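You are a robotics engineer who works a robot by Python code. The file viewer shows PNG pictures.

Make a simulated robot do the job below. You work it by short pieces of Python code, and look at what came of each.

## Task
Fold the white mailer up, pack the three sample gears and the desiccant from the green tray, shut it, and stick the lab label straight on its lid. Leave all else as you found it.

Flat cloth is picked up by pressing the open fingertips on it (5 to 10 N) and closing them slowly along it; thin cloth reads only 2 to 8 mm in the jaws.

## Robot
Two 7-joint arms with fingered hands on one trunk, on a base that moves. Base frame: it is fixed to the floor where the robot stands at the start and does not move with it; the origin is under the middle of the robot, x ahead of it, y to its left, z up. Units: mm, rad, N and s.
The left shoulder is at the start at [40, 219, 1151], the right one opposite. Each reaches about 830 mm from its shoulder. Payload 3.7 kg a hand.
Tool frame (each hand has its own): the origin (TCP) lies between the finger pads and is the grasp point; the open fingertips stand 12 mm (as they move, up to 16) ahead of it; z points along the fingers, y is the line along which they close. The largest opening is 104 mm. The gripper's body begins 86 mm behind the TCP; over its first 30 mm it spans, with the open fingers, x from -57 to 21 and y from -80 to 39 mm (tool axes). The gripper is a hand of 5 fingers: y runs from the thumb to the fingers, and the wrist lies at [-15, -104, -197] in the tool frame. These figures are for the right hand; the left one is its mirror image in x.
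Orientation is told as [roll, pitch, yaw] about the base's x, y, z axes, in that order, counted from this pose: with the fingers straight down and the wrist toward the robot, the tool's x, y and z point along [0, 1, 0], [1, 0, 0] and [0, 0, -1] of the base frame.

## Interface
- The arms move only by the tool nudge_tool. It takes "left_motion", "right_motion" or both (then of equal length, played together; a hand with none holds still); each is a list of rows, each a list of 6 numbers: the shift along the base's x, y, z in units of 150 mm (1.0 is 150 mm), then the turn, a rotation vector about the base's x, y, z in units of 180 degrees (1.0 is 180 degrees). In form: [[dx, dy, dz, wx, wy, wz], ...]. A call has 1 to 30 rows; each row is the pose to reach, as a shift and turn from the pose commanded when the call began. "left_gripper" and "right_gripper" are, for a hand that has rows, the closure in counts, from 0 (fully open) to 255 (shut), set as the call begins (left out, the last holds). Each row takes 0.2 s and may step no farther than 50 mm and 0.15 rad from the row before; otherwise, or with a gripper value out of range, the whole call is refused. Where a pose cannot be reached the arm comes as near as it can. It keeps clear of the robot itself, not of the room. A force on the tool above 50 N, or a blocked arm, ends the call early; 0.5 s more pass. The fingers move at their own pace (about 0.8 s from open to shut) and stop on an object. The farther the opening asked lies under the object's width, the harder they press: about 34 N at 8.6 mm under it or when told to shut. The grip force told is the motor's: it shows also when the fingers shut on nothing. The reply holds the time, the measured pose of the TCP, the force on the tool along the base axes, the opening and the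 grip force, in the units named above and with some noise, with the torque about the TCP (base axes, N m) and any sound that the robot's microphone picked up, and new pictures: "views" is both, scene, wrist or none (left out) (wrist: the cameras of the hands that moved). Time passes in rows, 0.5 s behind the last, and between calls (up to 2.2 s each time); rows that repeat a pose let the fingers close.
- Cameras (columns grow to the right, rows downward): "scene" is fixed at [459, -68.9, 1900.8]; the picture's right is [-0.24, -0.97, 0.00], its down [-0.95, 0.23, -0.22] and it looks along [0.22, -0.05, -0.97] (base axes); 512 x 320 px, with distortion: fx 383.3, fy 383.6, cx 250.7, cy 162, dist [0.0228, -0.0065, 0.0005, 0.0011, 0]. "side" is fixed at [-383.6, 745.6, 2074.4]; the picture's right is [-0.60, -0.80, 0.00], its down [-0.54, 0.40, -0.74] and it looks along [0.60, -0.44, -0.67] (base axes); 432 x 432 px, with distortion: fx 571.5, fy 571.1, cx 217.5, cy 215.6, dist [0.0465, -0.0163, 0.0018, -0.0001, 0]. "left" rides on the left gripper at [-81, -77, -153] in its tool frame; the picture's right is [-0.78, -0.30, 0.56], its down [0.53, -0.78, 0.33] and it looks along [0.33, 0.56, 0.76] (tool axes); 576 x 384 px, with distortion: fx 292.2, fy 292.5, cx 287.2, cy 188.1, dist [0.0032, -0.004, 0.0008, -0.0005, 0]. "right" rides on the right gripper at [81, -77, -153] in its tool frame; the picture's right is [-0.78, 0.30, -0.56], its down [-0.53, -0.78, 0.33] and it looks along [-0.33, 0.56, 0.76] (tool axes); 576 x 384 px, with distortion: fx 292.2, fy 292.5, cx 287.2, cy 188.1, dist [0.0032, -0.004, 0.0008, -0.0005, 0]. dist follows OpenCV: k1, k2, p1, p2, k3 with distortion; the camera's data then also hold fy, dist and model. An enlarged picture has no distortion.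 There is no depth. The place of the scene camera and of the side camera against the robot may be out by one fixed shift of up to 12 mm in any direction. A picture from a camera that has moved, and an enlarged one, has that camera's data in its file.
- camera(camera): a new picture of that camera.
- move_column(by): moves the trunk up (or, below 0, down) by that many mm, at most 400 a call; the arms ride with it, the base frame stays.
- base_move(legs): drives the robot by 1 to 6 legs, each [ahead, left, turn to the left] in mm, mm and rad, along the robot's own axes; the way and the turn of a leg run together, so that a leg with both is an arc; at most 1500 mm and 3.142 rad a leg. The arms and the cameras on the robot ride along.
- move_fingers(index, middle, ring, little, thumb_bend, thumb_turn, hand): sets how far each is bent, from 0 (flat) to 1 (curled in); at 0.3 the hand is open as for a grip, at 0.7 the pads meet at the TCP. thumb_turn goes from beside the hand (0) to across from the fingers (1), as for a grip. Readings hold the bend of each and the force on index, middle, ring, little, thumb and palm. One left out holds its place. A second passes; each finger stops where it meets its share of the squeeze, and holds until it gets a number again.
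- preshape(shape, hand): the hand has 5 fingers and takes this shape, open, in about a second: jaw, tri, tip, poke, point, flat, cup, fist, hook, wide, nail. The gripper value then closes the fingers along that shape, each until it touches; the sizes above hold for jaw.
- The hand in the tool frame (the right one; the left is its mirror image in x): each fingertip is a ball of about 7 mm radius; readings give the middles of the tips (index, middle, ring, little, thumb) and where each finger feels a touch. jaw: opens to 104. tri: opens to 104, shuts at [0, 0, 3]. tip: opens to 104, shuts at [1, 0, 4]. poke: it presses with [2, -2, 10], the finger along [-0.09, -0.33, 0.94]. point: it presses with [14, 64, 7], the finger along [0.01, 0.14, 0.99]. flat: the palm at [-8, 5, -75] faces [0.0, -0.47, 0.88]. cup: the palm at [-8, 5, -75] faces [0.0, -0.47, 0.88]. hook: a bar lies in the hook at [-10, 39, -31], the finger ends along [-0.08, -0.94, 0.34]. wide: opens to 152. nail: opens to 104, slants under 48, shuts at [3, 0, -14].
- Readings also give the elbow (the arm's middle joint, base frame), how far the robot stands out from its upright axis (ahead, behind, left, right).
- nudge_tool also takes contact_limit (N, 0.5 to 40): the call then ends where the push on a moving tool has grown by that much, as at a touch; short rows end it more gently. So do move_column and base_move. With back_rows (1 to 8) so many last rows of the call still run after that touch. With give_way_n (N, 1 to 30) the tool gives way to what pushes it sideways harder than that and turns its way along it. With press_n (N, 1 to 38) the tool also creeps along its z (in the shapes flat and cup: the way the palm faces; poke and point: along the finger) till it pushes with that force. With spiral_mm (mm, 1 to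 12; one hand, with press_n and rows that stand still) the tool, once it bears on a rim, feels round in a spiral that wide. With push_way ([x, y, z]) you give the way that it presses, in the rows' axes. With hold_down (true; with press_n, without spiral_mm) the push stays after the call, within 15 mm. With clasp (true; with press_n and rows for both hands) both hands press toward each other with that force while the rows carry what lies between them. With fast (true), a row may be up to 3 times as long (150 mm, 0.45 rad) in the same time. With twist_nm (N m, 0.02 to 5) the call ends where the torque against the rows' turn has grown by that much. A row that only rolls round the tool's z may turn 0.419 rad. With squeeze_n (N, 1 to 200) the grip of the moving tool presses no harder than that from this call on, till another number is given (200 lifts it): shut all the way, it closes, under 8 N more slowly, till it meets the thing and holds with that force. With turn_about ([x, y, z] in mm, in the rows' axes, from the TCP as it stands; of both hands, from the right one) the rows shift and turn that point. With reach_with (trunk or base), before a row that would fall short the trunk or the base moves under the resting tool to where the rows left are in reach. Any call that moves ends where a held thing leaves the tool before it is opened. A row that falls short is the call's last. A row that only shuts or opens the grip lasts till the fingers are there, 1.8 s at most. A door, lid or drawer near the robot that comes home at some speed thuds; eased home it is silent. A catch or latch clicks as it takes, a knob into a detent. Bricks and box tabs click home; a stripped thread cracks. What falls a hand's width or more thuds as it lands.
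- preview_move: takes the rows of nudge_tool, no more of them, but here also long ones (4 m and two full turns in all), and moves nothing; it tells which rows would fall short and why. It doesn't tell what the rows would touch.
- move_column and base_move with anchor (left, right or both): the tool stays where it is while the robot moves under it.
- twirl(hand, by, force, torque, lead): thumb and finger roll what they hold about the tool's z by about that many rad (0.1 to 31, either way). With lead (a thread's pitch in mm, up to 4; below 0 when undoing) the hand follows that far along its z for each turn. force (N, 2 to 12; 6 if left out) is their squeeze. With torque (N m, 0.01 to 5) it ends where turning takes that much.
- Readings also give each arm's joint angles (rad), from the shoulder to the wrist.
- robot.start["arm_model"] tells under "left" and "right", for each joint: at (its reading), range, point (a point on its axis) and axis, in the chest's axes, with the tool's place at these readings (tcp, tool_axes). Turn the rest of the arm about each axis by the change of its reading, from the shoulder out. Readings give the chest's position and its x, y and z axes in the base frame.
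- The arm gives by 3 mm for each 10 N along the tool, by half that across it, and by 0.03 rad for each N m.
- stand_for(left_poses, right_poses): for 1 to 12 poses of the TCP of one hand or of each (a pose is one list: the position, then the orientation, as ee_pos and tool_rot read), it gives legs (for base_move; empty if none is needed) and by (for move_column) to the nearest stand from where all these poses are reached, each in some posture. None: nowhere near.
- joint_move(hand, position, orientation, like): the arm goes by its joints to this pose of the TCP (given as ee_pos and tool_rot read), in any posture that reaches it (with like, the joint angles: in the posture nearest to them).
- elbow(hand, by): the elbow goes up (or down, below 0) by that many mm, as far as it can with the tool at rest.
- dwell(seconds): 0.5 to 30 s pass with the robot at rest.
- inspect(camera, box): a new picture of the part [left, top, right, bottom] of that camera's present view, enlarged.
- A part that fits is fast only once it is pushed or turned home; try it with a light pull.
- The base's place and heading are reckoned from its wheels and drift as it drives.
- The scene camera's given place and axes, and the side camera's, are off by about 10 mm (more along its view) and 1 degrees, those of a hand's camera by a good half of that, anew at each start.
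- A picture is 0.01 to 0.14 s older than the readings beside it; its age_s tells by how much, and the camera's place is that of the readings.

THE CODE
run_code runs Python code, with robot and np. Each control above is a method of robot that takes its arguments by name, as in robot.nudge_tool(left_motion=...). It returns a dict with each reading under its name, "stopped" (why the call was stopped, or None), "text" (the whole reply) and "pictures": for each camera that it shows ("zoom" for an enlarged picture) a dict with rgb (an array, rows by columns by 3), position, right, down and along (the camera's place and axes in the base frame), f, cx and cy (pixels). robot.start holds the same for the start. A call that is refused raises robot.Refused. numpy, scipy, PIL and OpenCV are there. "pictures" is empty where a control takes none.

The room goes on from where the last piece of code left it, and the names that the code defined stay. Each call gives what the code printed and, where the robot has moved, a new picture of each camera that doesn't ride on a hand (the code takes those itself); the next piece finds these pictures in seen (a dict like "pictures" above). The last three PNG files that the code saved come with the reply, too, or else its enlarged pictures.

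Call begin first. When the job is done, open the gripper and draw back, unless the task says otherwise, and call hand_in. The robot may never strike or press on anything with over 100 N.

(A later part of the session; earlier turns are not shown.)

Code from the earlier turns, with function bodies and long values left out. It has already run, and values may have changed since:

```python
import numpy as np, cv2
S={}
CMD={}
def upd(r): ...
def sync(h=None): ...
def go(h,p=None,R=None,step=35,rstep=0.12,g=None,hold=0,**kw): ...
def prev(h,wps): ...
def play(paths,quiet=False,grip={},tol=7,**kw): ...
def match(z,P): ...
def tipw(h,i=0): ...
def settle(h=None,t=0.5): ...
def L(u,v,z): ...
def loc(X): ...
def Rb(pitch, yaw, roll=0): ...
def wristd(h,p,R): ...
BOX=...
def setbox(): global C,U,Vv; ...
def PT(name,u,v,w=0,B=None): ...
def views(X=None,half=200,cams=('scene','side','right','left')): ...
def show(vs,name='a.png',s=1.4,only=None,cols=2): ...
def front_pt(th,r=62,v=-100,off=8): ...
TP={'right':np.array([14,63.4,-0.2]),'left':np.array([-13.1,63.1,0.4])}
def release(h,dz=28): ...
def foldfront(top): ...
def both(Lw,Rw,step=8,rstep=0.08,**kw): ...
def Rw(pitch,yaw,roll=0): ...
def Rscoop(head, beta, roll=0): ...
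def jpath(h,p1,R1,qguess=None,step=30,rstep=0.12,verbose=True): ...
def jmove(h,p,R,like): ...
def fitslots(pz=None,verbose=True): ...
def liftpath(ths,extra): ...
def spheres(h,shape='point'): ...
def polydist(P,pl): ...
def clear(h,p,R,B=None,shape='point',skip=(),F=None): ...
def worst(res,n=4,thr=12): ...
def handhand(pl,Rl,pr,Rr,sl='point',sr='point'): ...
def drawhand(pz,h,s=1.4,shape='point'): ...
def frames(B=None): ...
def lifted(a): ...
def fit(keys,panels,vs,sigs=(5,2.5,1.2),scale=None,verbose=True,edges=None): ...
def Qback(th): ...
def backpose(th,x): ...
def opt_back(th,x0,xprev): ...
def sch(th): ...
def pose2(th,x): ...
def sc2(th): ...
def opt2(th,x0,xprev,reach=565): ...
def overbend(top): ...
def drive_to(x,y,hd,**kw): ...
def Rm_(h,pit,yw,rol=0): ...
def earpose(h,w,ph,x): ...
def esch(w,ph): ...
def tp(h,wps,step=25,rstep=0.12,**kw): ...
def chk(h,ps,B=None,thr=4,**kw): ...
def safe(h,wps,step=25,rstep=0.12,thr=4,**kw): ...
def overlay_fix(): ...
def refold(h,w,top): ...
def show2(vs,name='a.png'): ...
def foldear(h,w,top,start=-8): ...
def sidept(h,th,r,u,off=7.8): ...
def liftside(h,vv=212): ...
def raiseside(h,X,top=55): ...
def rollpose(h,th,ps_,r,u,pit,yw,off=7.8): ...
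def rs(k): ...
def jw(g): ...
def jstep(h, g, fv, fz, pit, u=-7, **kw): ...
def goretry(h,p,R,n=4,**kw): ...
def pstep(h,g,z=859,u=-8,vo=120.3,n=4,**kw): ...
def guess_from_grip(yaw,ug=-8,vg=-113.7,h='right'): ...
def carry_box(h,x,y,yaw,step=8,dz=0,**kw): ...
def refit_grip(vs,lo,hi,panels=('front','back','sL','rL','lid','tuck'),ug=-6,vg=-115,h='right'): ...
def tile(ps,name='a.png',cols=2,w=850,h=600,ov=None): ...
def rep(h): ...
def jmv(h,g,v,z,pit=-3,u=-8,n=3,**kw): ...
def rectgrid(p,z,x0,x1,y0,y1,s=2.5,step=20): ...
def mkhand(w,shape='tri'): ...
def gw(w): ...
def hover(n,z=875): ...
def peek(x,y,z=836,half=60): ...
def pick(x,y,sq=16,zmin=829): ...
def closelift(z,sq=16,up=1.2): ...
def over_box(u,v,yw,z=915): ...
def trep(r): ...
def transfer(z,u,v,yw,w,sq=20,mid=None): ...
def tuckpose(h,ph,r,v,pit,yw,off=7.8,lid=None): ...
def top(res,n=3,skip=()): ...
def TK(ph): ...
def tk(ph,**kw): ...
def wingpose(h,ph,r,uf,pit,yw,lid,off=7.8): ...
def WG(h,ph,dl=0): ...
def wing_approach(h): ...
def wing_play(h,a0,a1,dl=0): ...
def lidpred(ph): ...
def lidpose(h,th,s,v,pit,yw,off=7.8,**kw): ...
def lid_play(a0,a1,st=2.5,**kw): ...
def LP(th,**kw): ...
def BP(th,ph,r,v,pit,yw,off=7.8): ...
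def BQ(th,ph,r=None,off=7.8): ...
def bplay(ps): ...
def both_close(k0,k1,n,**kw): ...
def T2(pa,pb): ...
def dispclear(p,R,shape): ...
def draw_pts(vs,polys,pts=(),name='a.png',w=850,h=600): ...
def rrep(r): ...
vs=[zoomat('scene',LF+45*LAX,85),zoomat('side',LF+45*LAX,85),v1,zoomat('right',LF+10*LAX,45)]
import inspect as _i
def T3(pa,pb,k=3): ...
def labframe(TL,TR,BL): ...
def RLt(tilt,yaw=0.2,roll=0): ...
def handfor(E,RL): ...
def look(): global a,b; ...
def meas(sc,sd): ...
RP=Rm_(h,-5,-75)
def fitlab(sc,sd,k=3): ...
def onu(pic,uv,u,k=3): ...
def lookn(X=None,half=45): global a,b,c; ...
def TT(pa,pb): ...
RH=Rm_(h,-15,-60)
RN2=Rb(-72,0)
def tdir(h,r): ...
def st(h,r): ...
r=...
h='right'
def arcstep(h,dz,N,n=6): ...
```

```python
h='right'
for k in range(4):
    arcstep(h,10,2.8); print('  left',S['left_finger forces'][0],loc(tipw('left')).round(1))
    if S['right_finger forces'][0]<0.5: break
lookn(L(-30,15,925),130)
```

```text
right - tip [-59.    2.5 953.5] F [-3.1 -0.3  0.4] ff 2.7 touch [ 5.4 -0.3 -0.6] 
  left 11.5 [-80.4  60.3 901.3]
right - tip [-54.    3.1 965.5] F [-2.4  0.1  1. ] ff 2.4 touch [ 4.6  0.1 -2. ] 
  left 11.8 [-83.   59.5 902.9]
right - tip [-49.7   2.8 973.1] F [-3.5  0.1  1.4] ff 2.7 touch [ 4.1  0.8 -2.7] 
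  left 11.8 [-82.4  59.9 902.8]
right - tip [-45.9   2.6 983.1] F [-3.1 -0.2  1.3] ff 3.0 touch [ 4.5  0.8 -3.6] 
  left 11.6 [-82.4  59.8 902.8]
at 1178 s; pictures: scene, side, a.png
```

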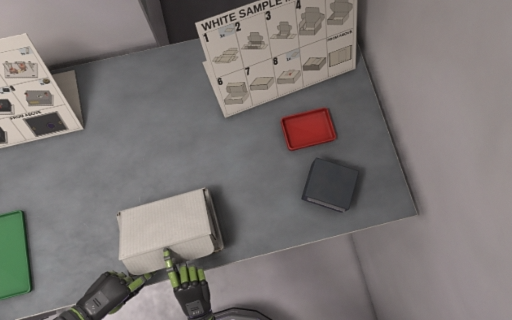

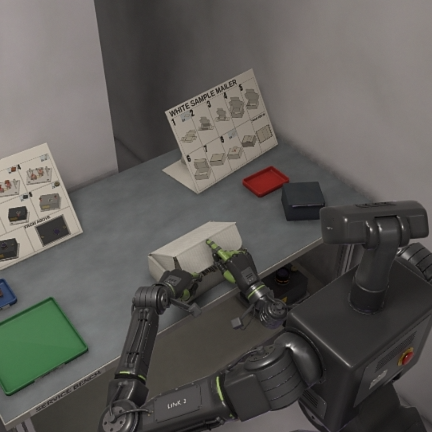

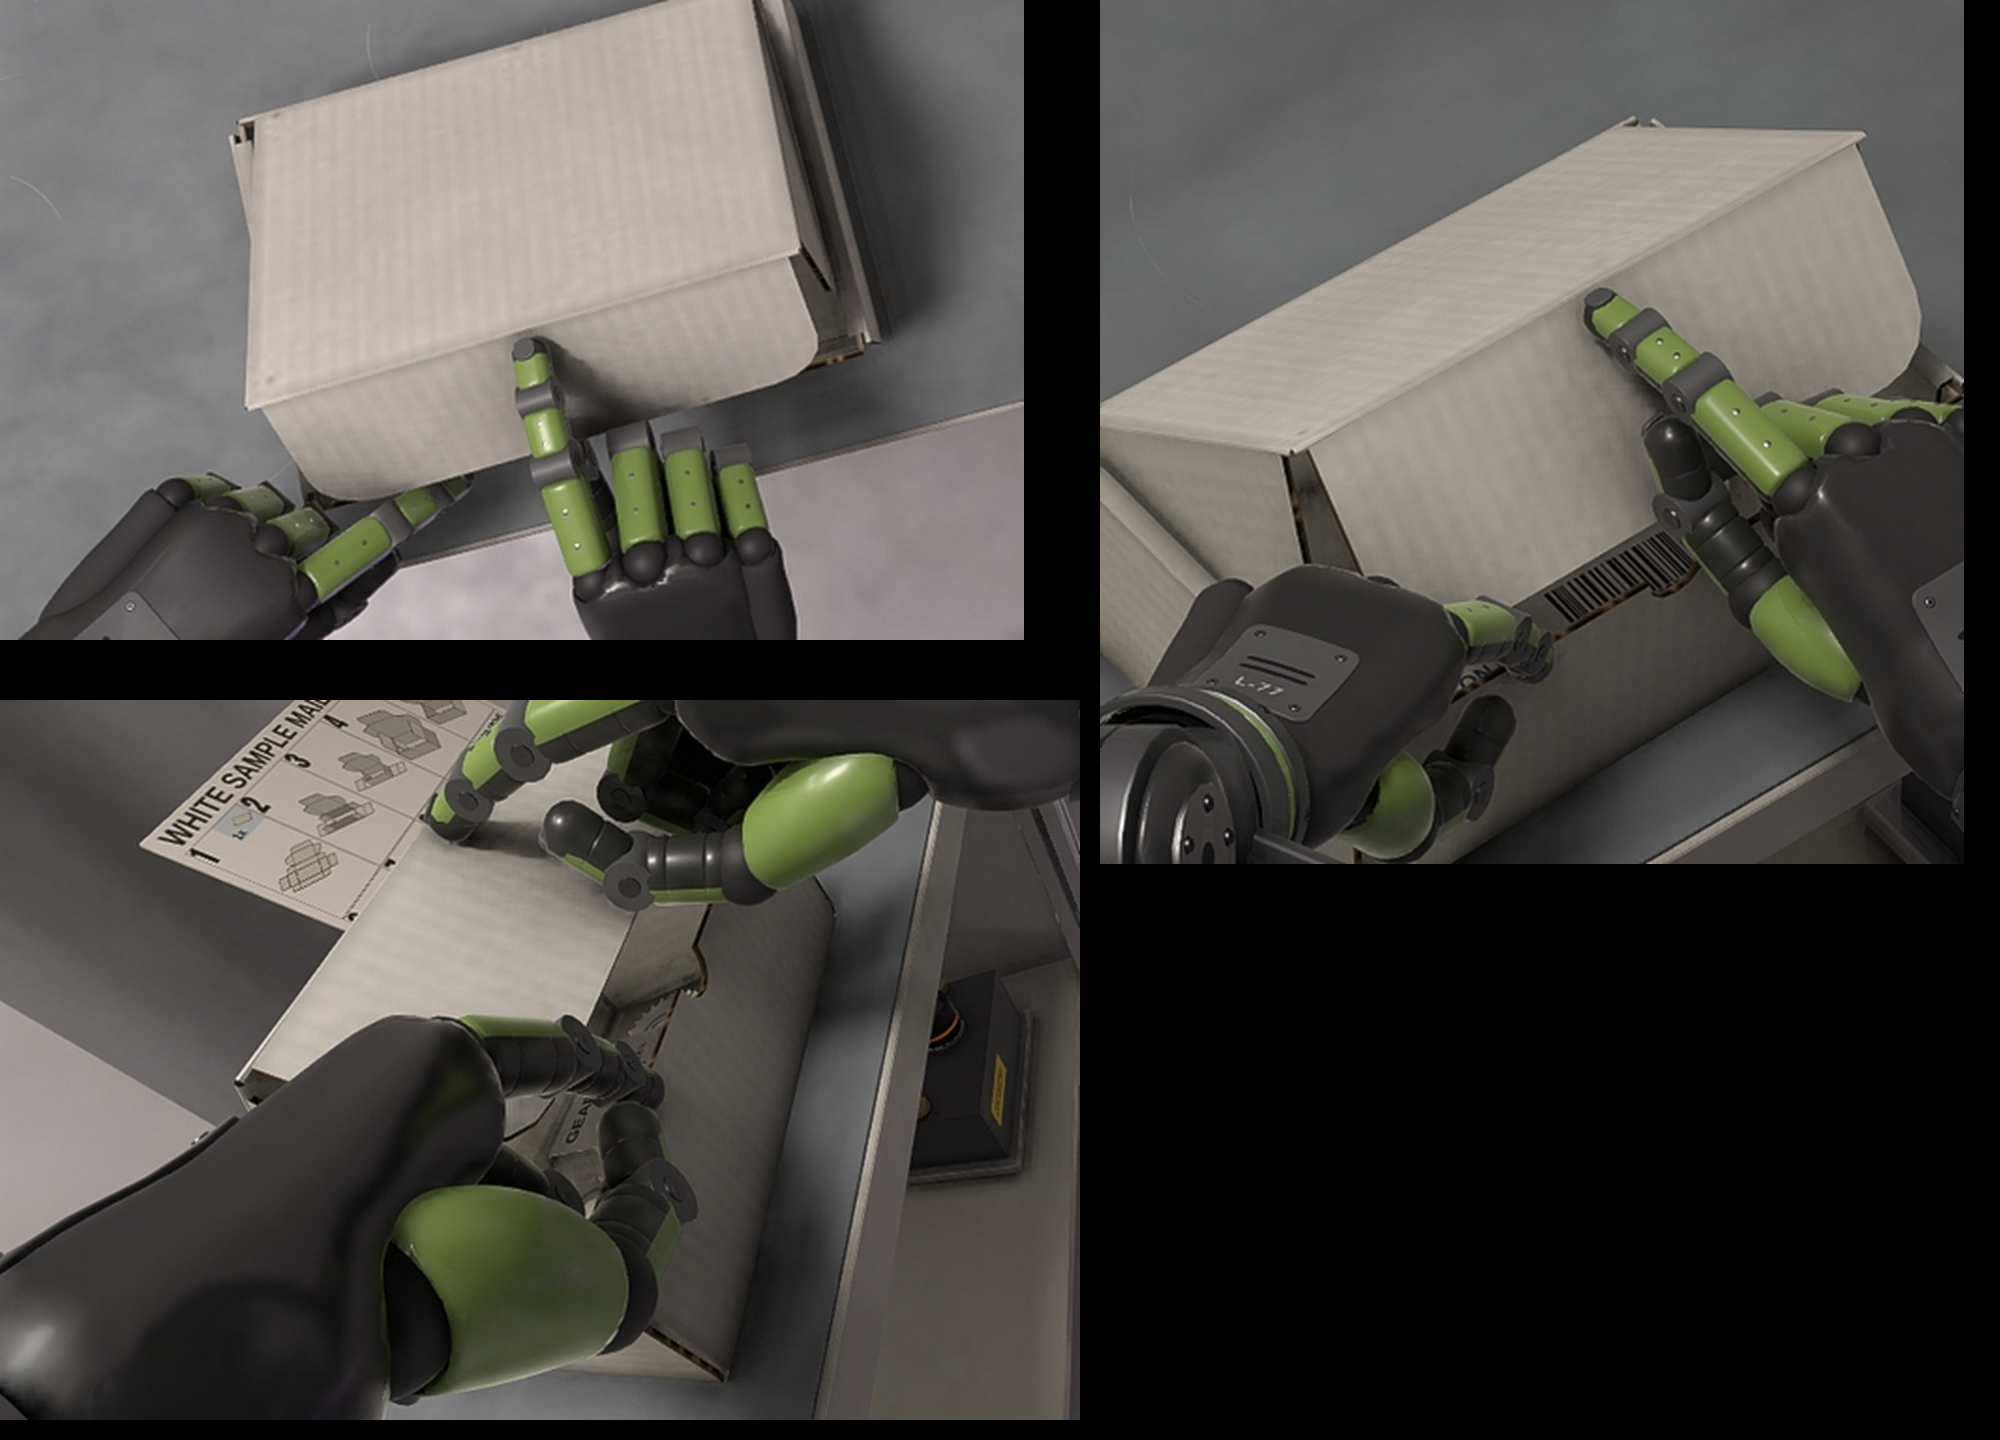

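```python
h='right'; p,R=CMD[h]
go(h,p-14*U+[0,0,6],R,step=2.5,quiet=True); r=upd(robot.dwell(seconds=0.7)); st(h,r)
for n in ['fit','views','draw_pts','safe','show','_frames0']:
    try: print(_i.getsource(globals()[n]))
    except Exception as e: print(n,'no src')
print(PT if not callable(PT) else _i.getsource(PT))
lookn(L(-30,15,925),130)
```

```text
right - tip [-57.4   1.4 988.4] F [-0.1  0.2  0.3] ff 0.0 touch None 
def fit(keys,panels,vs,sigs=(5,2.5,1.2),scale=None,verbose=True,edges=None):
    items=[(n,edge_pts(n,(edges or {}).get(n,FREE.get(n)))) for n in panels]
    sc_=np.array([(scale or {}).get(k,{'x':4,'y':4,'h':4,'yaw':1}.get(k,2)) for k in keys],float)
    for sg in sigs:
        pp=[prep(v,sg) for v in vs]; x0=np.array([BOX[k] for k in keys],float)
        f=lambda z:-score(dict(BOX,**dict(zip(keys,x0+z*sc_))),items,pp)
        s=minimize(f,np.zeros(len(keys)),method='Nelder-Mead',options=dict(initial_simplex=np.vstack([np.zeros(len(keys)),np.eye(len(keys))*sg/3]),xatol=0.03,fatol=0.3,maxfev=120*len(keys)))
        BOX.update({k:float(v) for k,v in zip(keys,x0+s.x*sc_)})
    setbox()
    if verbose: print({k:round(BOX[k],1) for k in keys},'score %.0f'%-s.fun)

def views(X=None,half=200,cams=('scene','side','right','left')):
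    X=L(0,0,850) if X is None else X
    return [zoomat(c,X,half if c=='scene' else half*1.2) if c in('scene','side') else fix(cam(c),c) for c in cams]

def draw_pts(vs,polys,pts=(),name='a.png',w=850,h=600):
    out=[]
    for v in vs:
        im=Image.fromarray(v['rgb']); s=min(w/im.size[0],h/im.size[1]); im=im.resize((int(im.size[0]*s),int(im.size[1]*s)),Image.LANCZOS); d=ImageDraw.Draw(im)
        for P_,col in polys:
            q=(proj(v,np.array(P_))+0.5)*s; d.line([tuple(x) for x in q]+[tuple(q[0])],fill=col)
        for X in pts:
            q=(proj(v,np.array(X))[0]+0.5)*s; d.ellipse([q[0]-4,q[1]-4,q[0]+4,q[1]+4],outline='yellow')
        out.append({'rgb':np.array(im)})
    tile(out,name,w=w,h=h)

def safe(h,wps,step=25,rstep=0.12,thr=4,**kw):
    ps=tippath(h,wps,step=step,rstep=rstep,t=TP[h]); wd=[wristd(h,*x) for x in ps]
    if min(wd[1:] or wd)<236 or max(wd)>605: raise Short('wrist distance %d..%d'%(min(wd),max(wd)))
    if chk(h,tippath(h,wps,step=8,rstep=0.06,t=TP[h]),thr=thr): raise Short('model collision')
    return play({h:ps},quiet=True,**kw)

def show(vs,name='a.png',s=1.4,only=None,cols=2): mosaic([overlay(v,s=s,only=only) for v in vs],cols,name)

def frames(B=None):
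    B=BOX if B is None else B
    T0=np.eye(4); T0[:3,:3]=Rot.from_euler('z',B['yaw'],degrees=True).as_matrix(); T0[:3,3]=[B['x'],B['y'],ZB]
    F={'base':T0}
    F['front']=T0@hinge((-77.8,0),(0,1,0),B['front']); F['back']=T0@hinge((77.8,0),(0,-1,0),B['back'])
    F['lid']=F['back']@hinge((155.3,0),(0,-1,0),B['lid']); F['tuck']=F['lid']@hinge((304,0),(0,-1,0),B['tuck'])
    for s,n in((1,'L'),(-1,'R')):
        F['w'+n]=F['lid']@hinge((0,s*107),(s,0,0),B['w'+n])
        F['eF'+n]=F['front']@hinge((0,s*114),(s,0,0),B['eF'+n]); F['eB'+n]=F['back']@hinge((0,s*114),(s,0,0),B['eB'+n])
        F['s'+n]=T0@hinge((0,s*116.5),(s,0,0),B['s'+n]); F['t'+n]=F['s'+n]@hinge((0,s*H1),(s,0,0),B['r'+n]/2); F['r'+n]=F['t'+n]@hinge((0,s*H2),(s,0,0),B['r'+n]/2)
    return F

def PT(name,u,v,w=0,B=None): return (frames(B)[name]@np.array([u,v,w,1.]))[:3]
at 1181 s; pictures: scene, side, a.png
```

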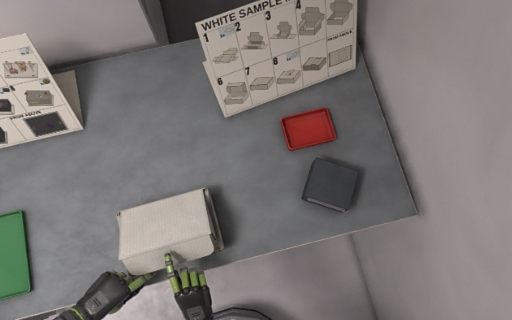

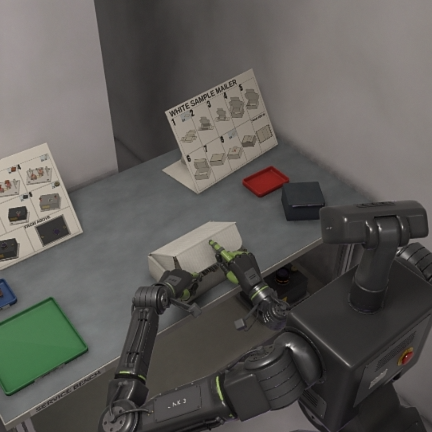

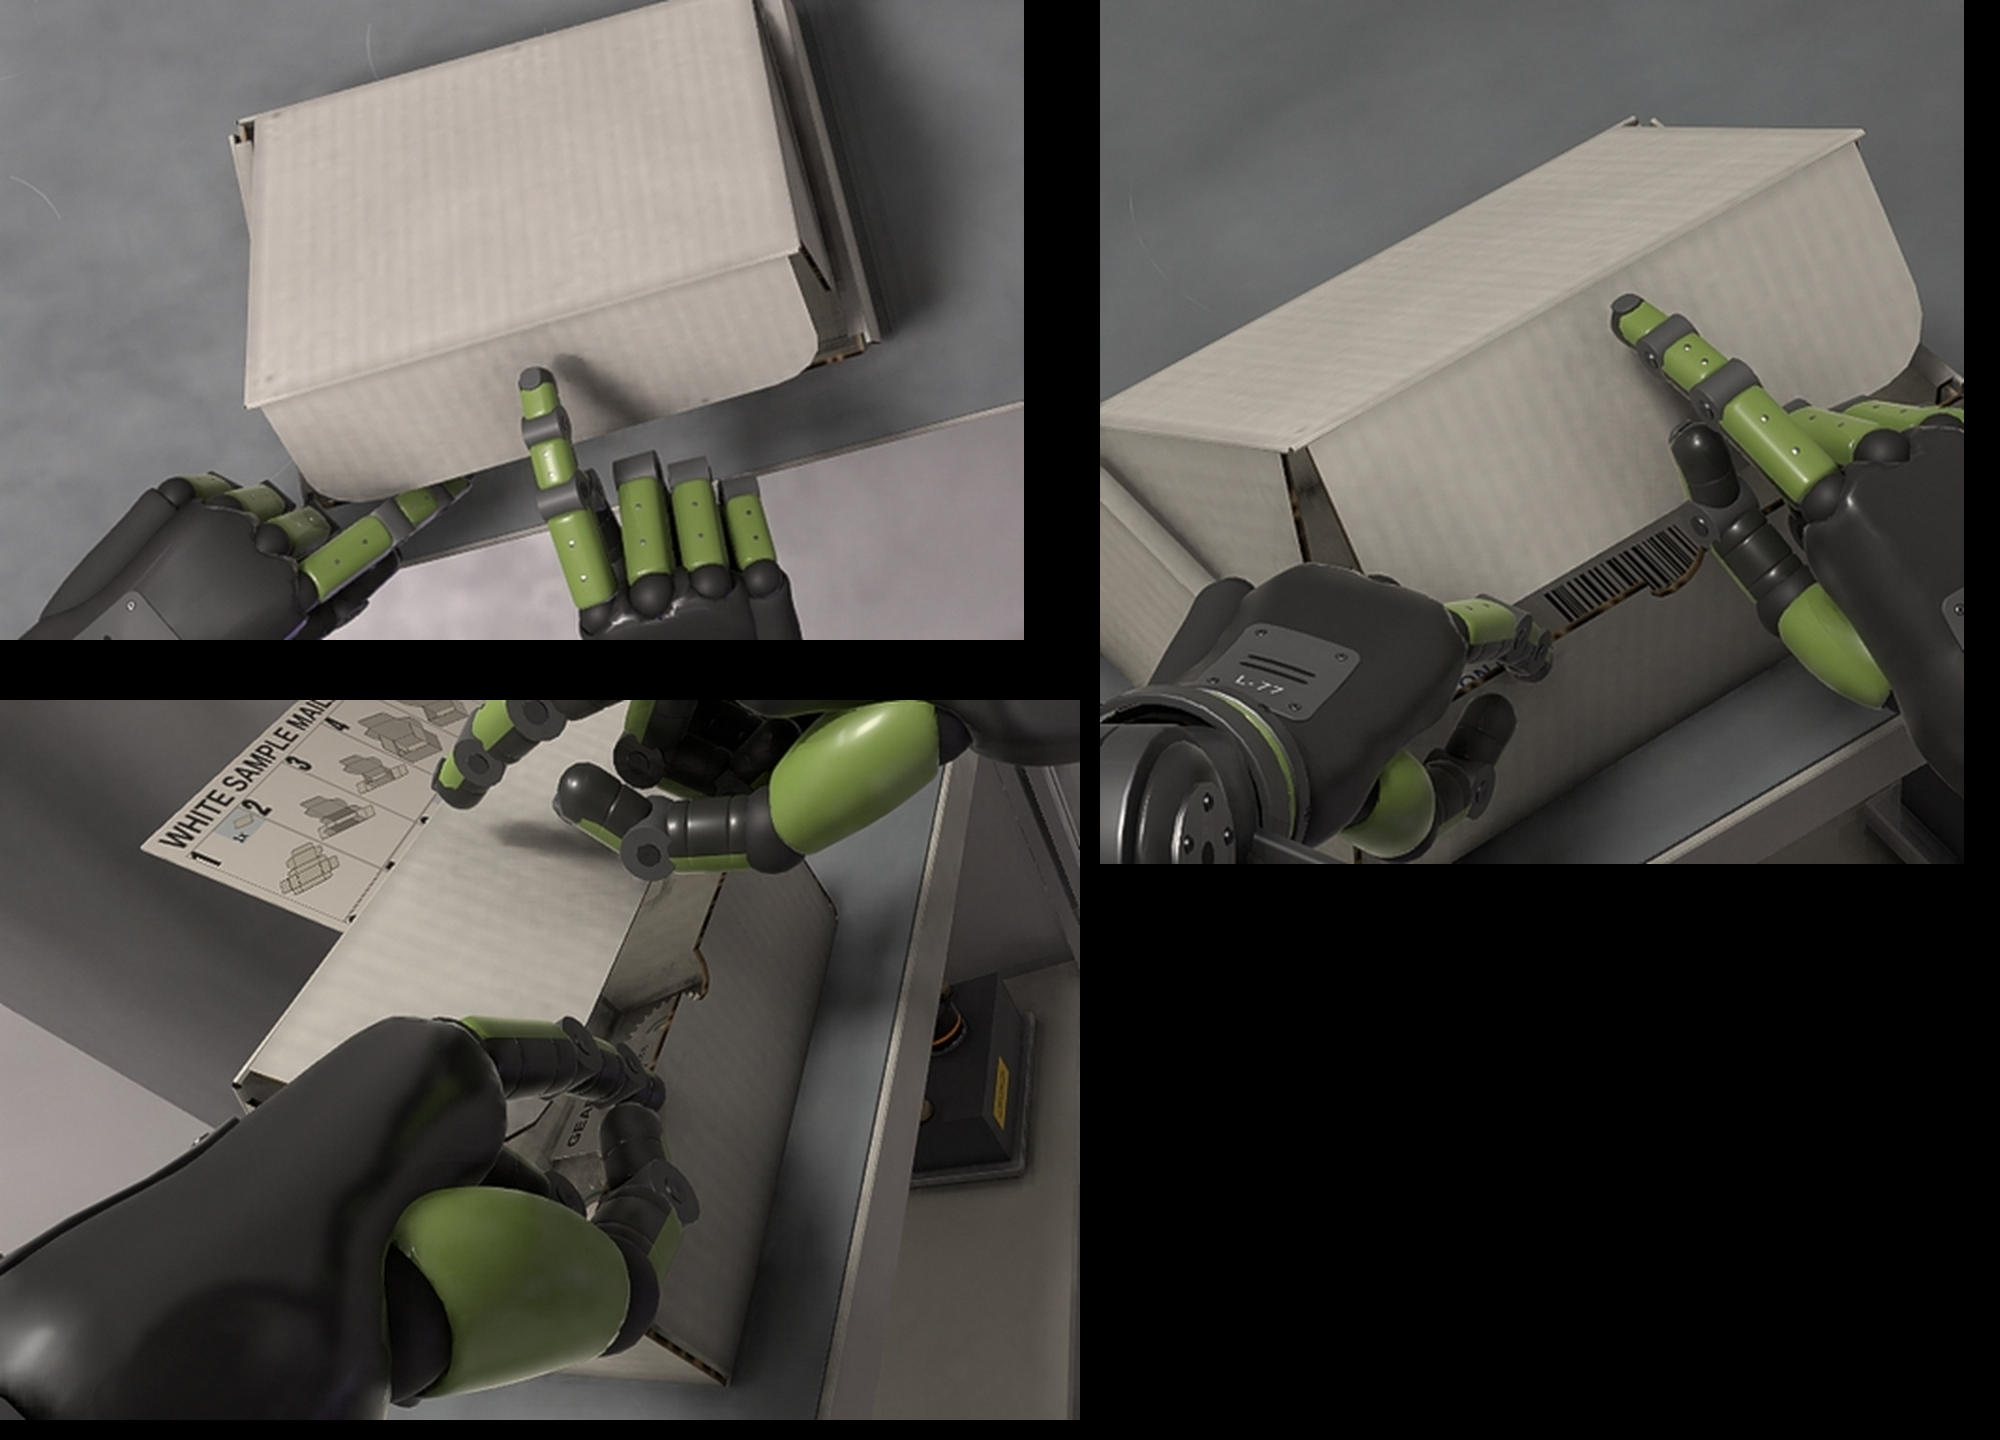

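```python
h='left'; sync(h); p,R=CMD[h]
go(h,p-3*U+[0,0,7],R,step=2,quiet=True,tol=20); go(h,p-25*U+[0,0,14],R,step=6,quiet=True)
tp(h,[(L(-110,150,960),RH),(L(-90,190,980),RP)],step=20)
h='right'; p,R=CMD[h]; go(h,p-55*U+[0,0,0],R,step=12,quiet=True); upd(robot.dwell(seconds=0.5))
BOX.update(tilt=0,back=85,lid=59,tuck=88)
vs=views(L(0,0,900),150,cams=('scene','side','left'))
fit(['back','lid','tuck'],['lid','tuck'],vs[:2])
show(vs)
```

```text
!! left off by 9.3 mm 0.036 rad
t=1183.7 stopped=None
 left p=[433.4, 226.6, 890.5] rpy=[0.004, -0.261, -1.001] F=[0.1, -0.2, -0.2] w=0.0 g=0.1 ff=[0.0, 0.1, 0.0, 0.0, 0.0, 0.1]
  | left joints allow a turn about the tool's z of: [3.142, -2.618]
Traceback (most recent call last):
  File "code226", line 2, in <module>
    go(h,p-3*U+[0,0,7],R,step=2,quiet=True,tol=20); go(h,p-25*U+[0,0,14],R,step=6,quiet=True)
                                                    ~~^^^^^^^^^^^^^^^^^^^^^^^^^^^^^^^^^^^^^^^
  File "code4", line 59, in go
    return play({h:ps},grip=({h:g} if g is not None else {}),**kw)
  File "code10", line 21, in play
    brief(r,tuple(paths)); raise Short(r['stopped'])
                           ^^^^^^^^^^^^^^^^^^^^^^^^^
Short: None
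at 1184 s; pictures: scene, side
```

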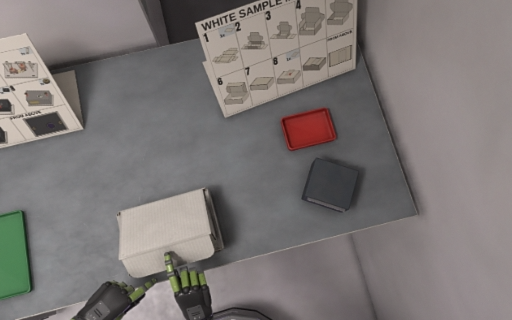

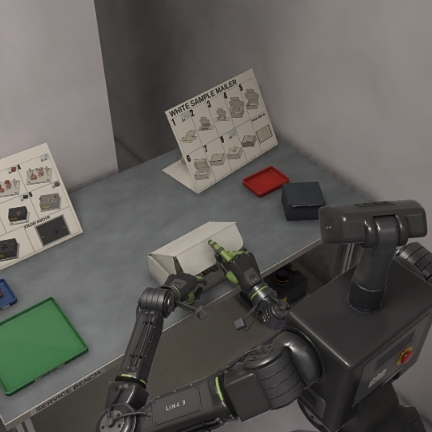

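```python
h='left'; settle(h); print(loc(tipw(h)))
tp(h,[(L(-115,75,925),RH),(L(-115,150,960),RH),(L(-90,190,980),RP)],step=20)
h='right'; p,R=CMD[h]; go(h,p-55*U+[0,0,0],R,step=12,quiet=True); upd(robot.dwell(seconds=0.5))
BOX.update(tilt=0,back=85,lid=59,tuck=88)
vs=views(L(0,0,900),150,cams=('scene','side','left'))
fit(['back','lid','tuck'],['lid','tuck'],vs[:2])
show(vs)
```

```text
[-102.76   63.29  907.22]
{'back': 87.3, 'lid': 56.2, 'tuck': 85.2} score 855
at 1189 s; pictures: scene, side, a.png
```

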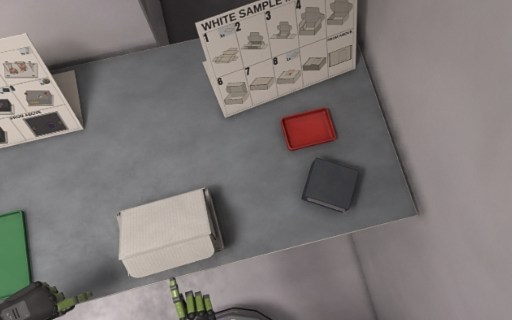

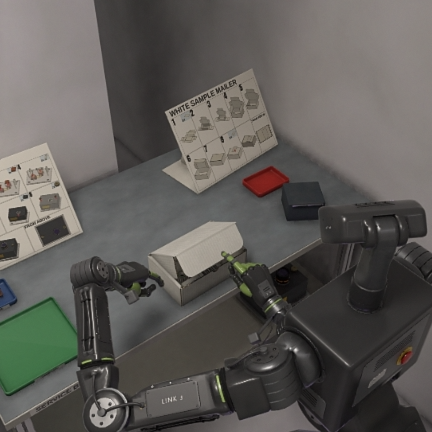

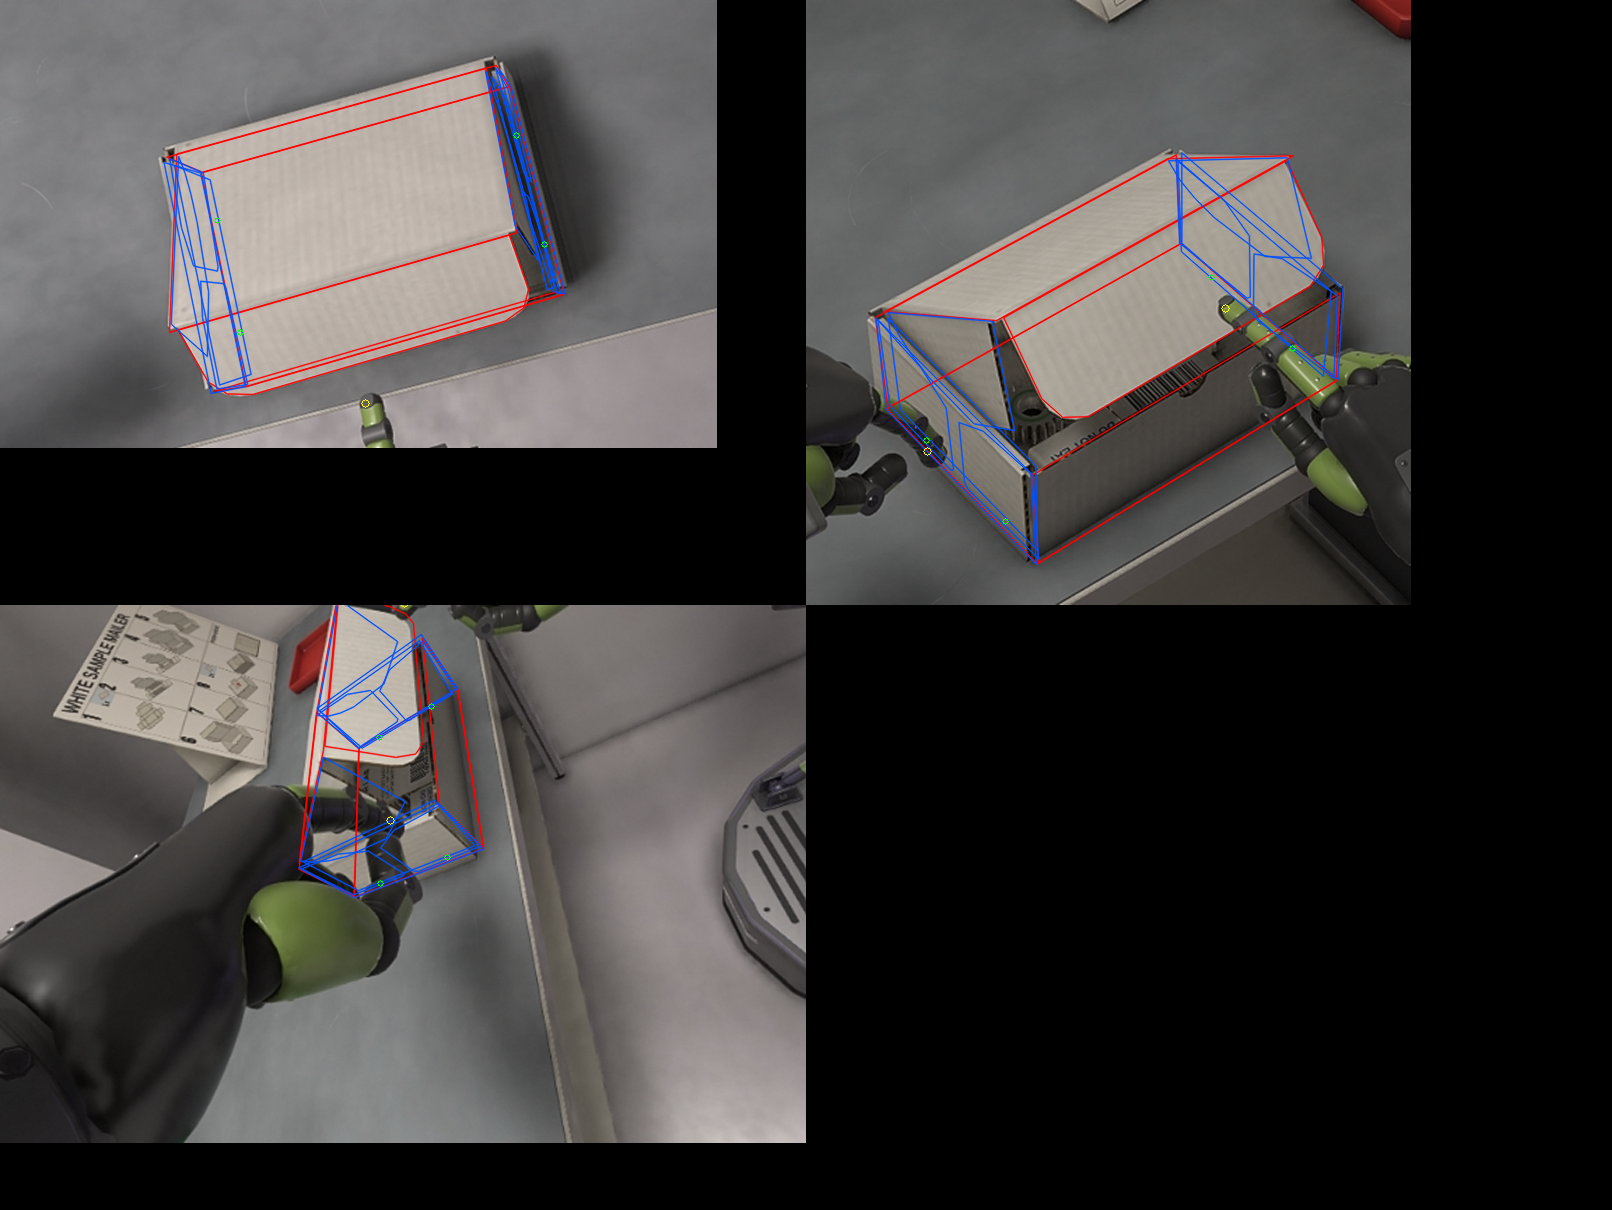

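```python
h='right'; RN3=Rb(-80,0)
def tedge(lid): return loc(PT('tuck',377,0,0,{**BOX,'lid':lid}))
for lid in (56,45,35,25,15): print(lid,tedge(lid).round(1))
e=tedge(BOX['lid'])
wp=[(L(-115,15,e[2]-15),RN3),(L(e[0]+20,15,e[2]-15),RN3)]
safe(h,wp[:1],step=15,thr=3); r=safe(h,wp[1:],step=4,thr=2,contact_limit=2); st(h,r)
wp=[(L(tedge(l)[0]+20+(56-l)*0.1,15,tedge(l)[2]-7),RN3) for l in (56,50,44,38,32,26,20)]
r=tp(h,wp,step=5,contact_limit=4); st(h,r)
lookn(L(0,0,960),150)
```

```text
56 [-86.2  -0.  932.5]
45 [-76.7   0.  963.8]
35 [-62.9  -0.  990.3]
25 [ -44.8   -0.  1014. ]
15 [ -22.8   -0.  1034.1]
 path check right clear
 path check right clear
right - tip [-63.3  13.8 915.8] F [ 0.7 -0.3  0.4] ff 0.0 touch None 
right - tip [  -6.9   14.6 1015.2] F [ 0.6 -0.3 -1.1] ff 1.4 touch [-16.4   1.1   7.6]
at 1199 s; pictures: scene, side, a.png
```

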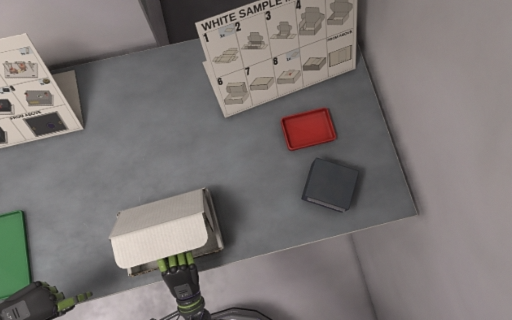

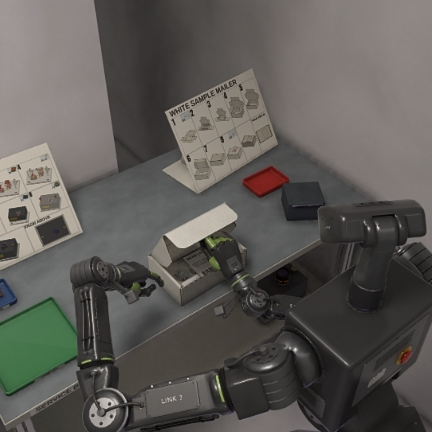

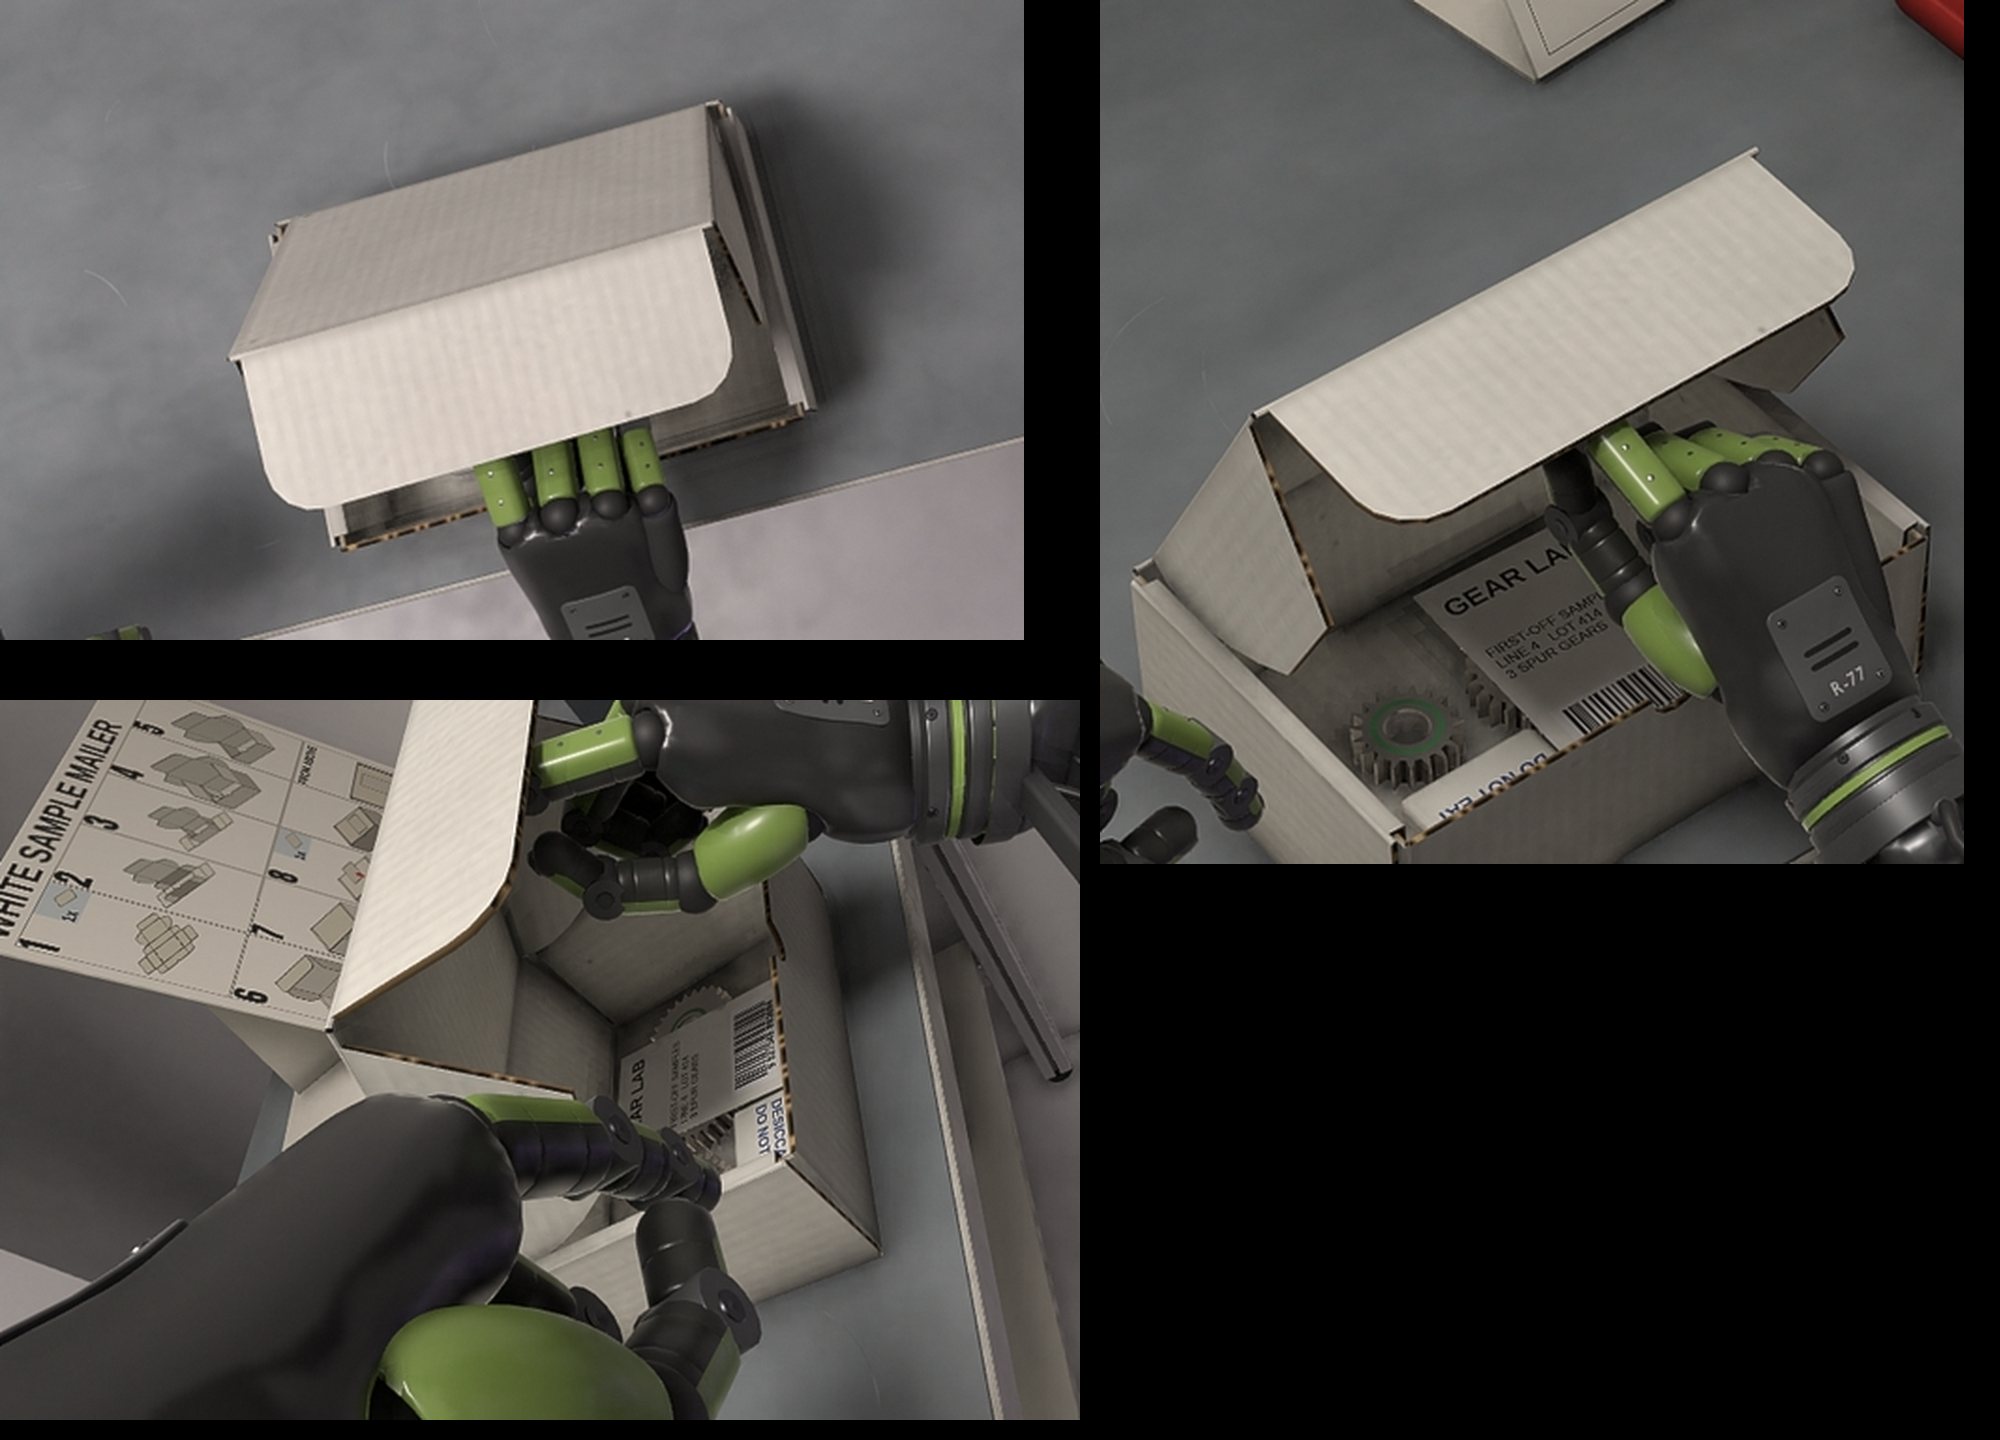

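```python
vs=views(L(0,0,940),150,cams=('scene','side'))
BOX.update(lid=24); fit(['lid','tuck'],['lid','tuck'],vs)
h='right'
def lidpt(lid,r,v,w=9): return PT('lid',155.3+r,v,w,{**BOX,'lid':lid})
for lid in (24,12,0,-15,-30):
    best=[]
    for r_ in (90,100,110,120):
        for pit in (-80,-70,-60,-50,-40):
            R=Rb(pit,0); X=lidpt(lid,r_,18); p=X-R@TP[h]
            t=top(clear(h,p,R,B={**BOX,'lid':lid}),1,skip=[('idx3','lid'),('idx2','lid')])[0]; best.append((t[0],r_,pit,t[1:],int(wristd(h,p,R))))
    print(lid,loc(lidpt(lid,105,18)).round(0),sorted(best,reverse=True)[:6])
```

```text
{'lid': 31.1, 'tuck': 66.3} score 1206
24 [ 35.  18. 993.] [(29, 100, -60, ('p2', 'tuck'), 415), (24, 110, -70, ('th1', 'front'), 437), (23, 90, -60, ('th1', 'front'), 422), (22, 110, -60, ('p2', 'tuck'), 408), (21, 120, -70, ('idx1', 'tuck'), 430), (20, 90, -50, ('p2', 'tuck'), 399)]
12 [  55.   18. 1001.] [(37, 100, -60, ('idx1', 'lid'), 426), (35, 90, -60, ('wr', 'front'), 432), (34, 90, -50, ('idx1', 'lid'), 410), (32, 110, -60, ('idx1', 'tuck'), 421), (32, 100, -50, ('p2', 'tuck'), 405), (25, 110, -50, ('idx1', 'tuck'), 401)]
0 [  77.   18. 1004.] [(37, 100, -50, ('idx1', 'lid'), 421), (37, 90, -50, ('idx1', 'lid'), 424), (35, 100, -40, ('idx1', 'lid'), 412), (35, 90, -40, ('idx1', 'lid'), 414), (34, 100, -60, ('wr', 'front'), 441), (32, 110, -50, ('idx3', 'tuck'), 418)]
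-15 [ 105.   18. 1001.] [(38, 100, -40, ('idx1', 'lid'), 434), (38, 100, -50, ('th3', 'lid'), 443), (38, 90, -40, ('idx1', 'lid'), 434), (38, 90, -50, ('th3', 'lid'), 444), (32, 110, -40, ('idx3', 'tuck'), 435), (32, 110, -50, ('idx3', 'tuck'), 443)]
-30 [130.  18. 992.] [(36, 100, -40, ('th3', 'lid'), 458), (36, 90, -40, ('th3', 'lid'), 455), (32, 110, -40, ('idx3', 'tuck'), 461), (31, 110, -50, ('th3', 'lid'), 469), (31, 100, -50, ('th3', 'lid'), 467), (31, 90, -50, ('th3', 'lid'), 465)]
at 1199 s; pictures: 1602_zoom.png, 1603_zoom.png
```

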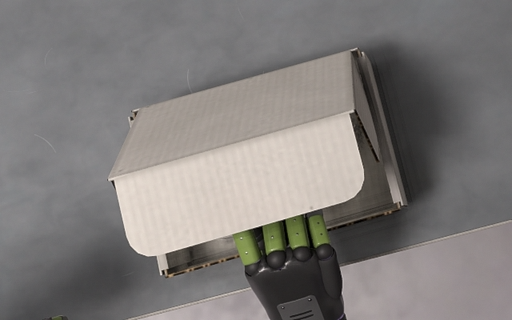

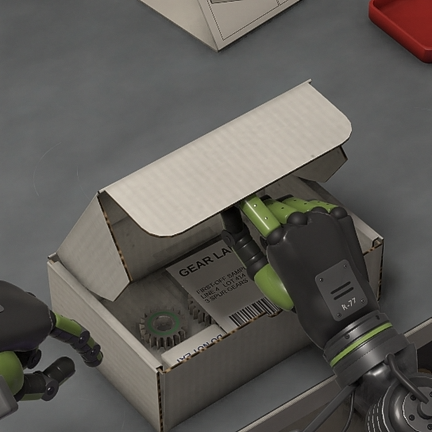

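```python
h='right'; X=loc(tipw(h))
tp(h,[(L(X[0],18,X[2]-32),RN3)],step=6); upd(robot.dwell(seconds=0.5))
vs=views(L(0,0,940),150,cams=('scene','side')); fit(['lid','tuck'],['lid','tuck'],vs)
l0=BOX['lid']
safe(h,[(lidpt(l0,100,18,w=18),Rb(-65,0))],step=8,rstep=0.06,thr=5)
wp=[(lidpt(l,100,18),Rb(pit,0)) for l,pit in ((l0,-65),(18,-60),(6,-56),(-6,-52),(-18,-47),(-32,-42))]
r=tp(h,wp,step=5,rstep=0.05,contact_limit=5); st(h,r)
lookn(L(30,0,960),170)
```

```text
{'lid': 42.3, 'tuck': 75.9} score 1057
 path check right th1/front -9, th2/front -3
Traceback (most recent call last):
  File "code230", line 5, in <module>
    safe(h,[(lidpt(l0,100,18,w=18),Rb(-65,0))],step=8,rstep=0.06,thr=5)
    ~~~~^^^^^^^^^^^^^^^^^^^^^^^^^^^^^^^^^^^^^^^^^^^^^^^^^^^^^^^^^^^^^^^
  File "code82", line 6, in safe
    if chk(h,tippath(h,wps,step=8,rstep=0.06,t=TP[h]),thr=thr): raise Short('model collision')
                                                                ^^^^^^^^^^^^^^^^^^^^^^^^^^^^^^
Short: model collision
at 1201 s; pictures: scene, side, 1606_zoom.png, 1607_zoom.png
```

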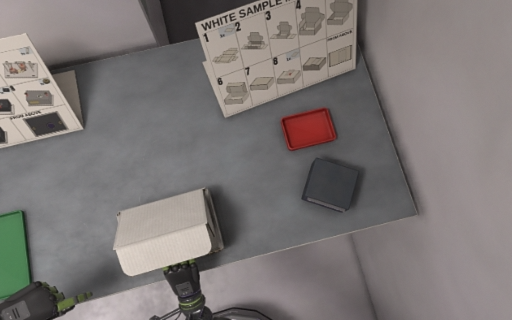

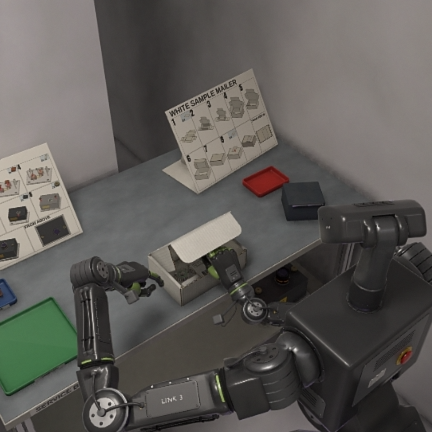

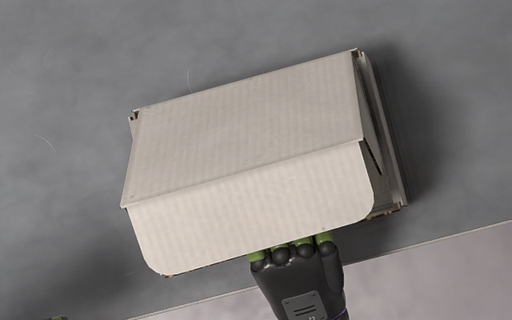

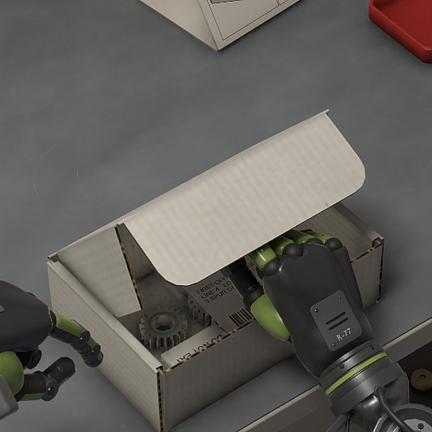

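```python
h='right'
plan=((42,122,-80),(34,116,-76),(24,108,-68),(12,102,-60),(0,100,-54),(-15,100,-47),(-30,100,-40),(-42,100,-32),(-52,100,-25))
wp=[]
for l,r_,pit in plan:
    R=Rb(pit,0); X=lidpt(l,r_,18); p=X-R@TP[h]; wp.append((X,R))
    print(l,loc(X).round(0),top(clear(h,p,R,B={**BOX,'lid':l}),2,skip=[('idx3','lid'),('idx2','lid')]),int(wristd(h,p,R)))
prev(h,[(X-R@TP[h],R) for X,R in wp]);
```

```text
42 [ -3.  18. 987.] [(-5, 'th1', 'front'), (3, 'idx1', 'tuck')] 455
34 [ 13.  18. 993.] [(7, 'th1', 'front'), (13, 'idx1', 'tuck')] 448
24 [ 34.  18. 996.] [(24, 'idx1', 'tuck'), (25, 'p2', 'tuck')] 433
12 [ 56.  18. 998.] [(34, 'idx1', 'tuck'), (35, 'idx2', 'tuck')] 425
0 [ 77.  18. 999.] [(38, 'idx1', 'lid'), (40, 'idx1', 'tuck')] 428
-15 [103.  18. 996.] [(39, 'th3', 'lid'), (39, 'idx1', 'lid')] 440
-30 [128.  18. 987.] [(36, 'th3', 'lid'), (39, 'idx1', 'lid')] 458
-42 [145.  18. 976.] [(34, 'th3', 'lid'), (39, 'idx1', 'lid')] 476
-52 [158.  18. 964.] [(33, 'th3', 'lid'), (38, 'th2', 'lid')] 495
every row is in reach
right fingertips at the last pose, as now bent (base frame): [[719.0, 135.0, 961.0], [634.0, 108.0, 985.0], [629.0, 92.0, 989.0], [628.0, 80.0, 992.0], [680.0, 137.0, 973.0]]
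at 1201 s; pictures: scene, side
```

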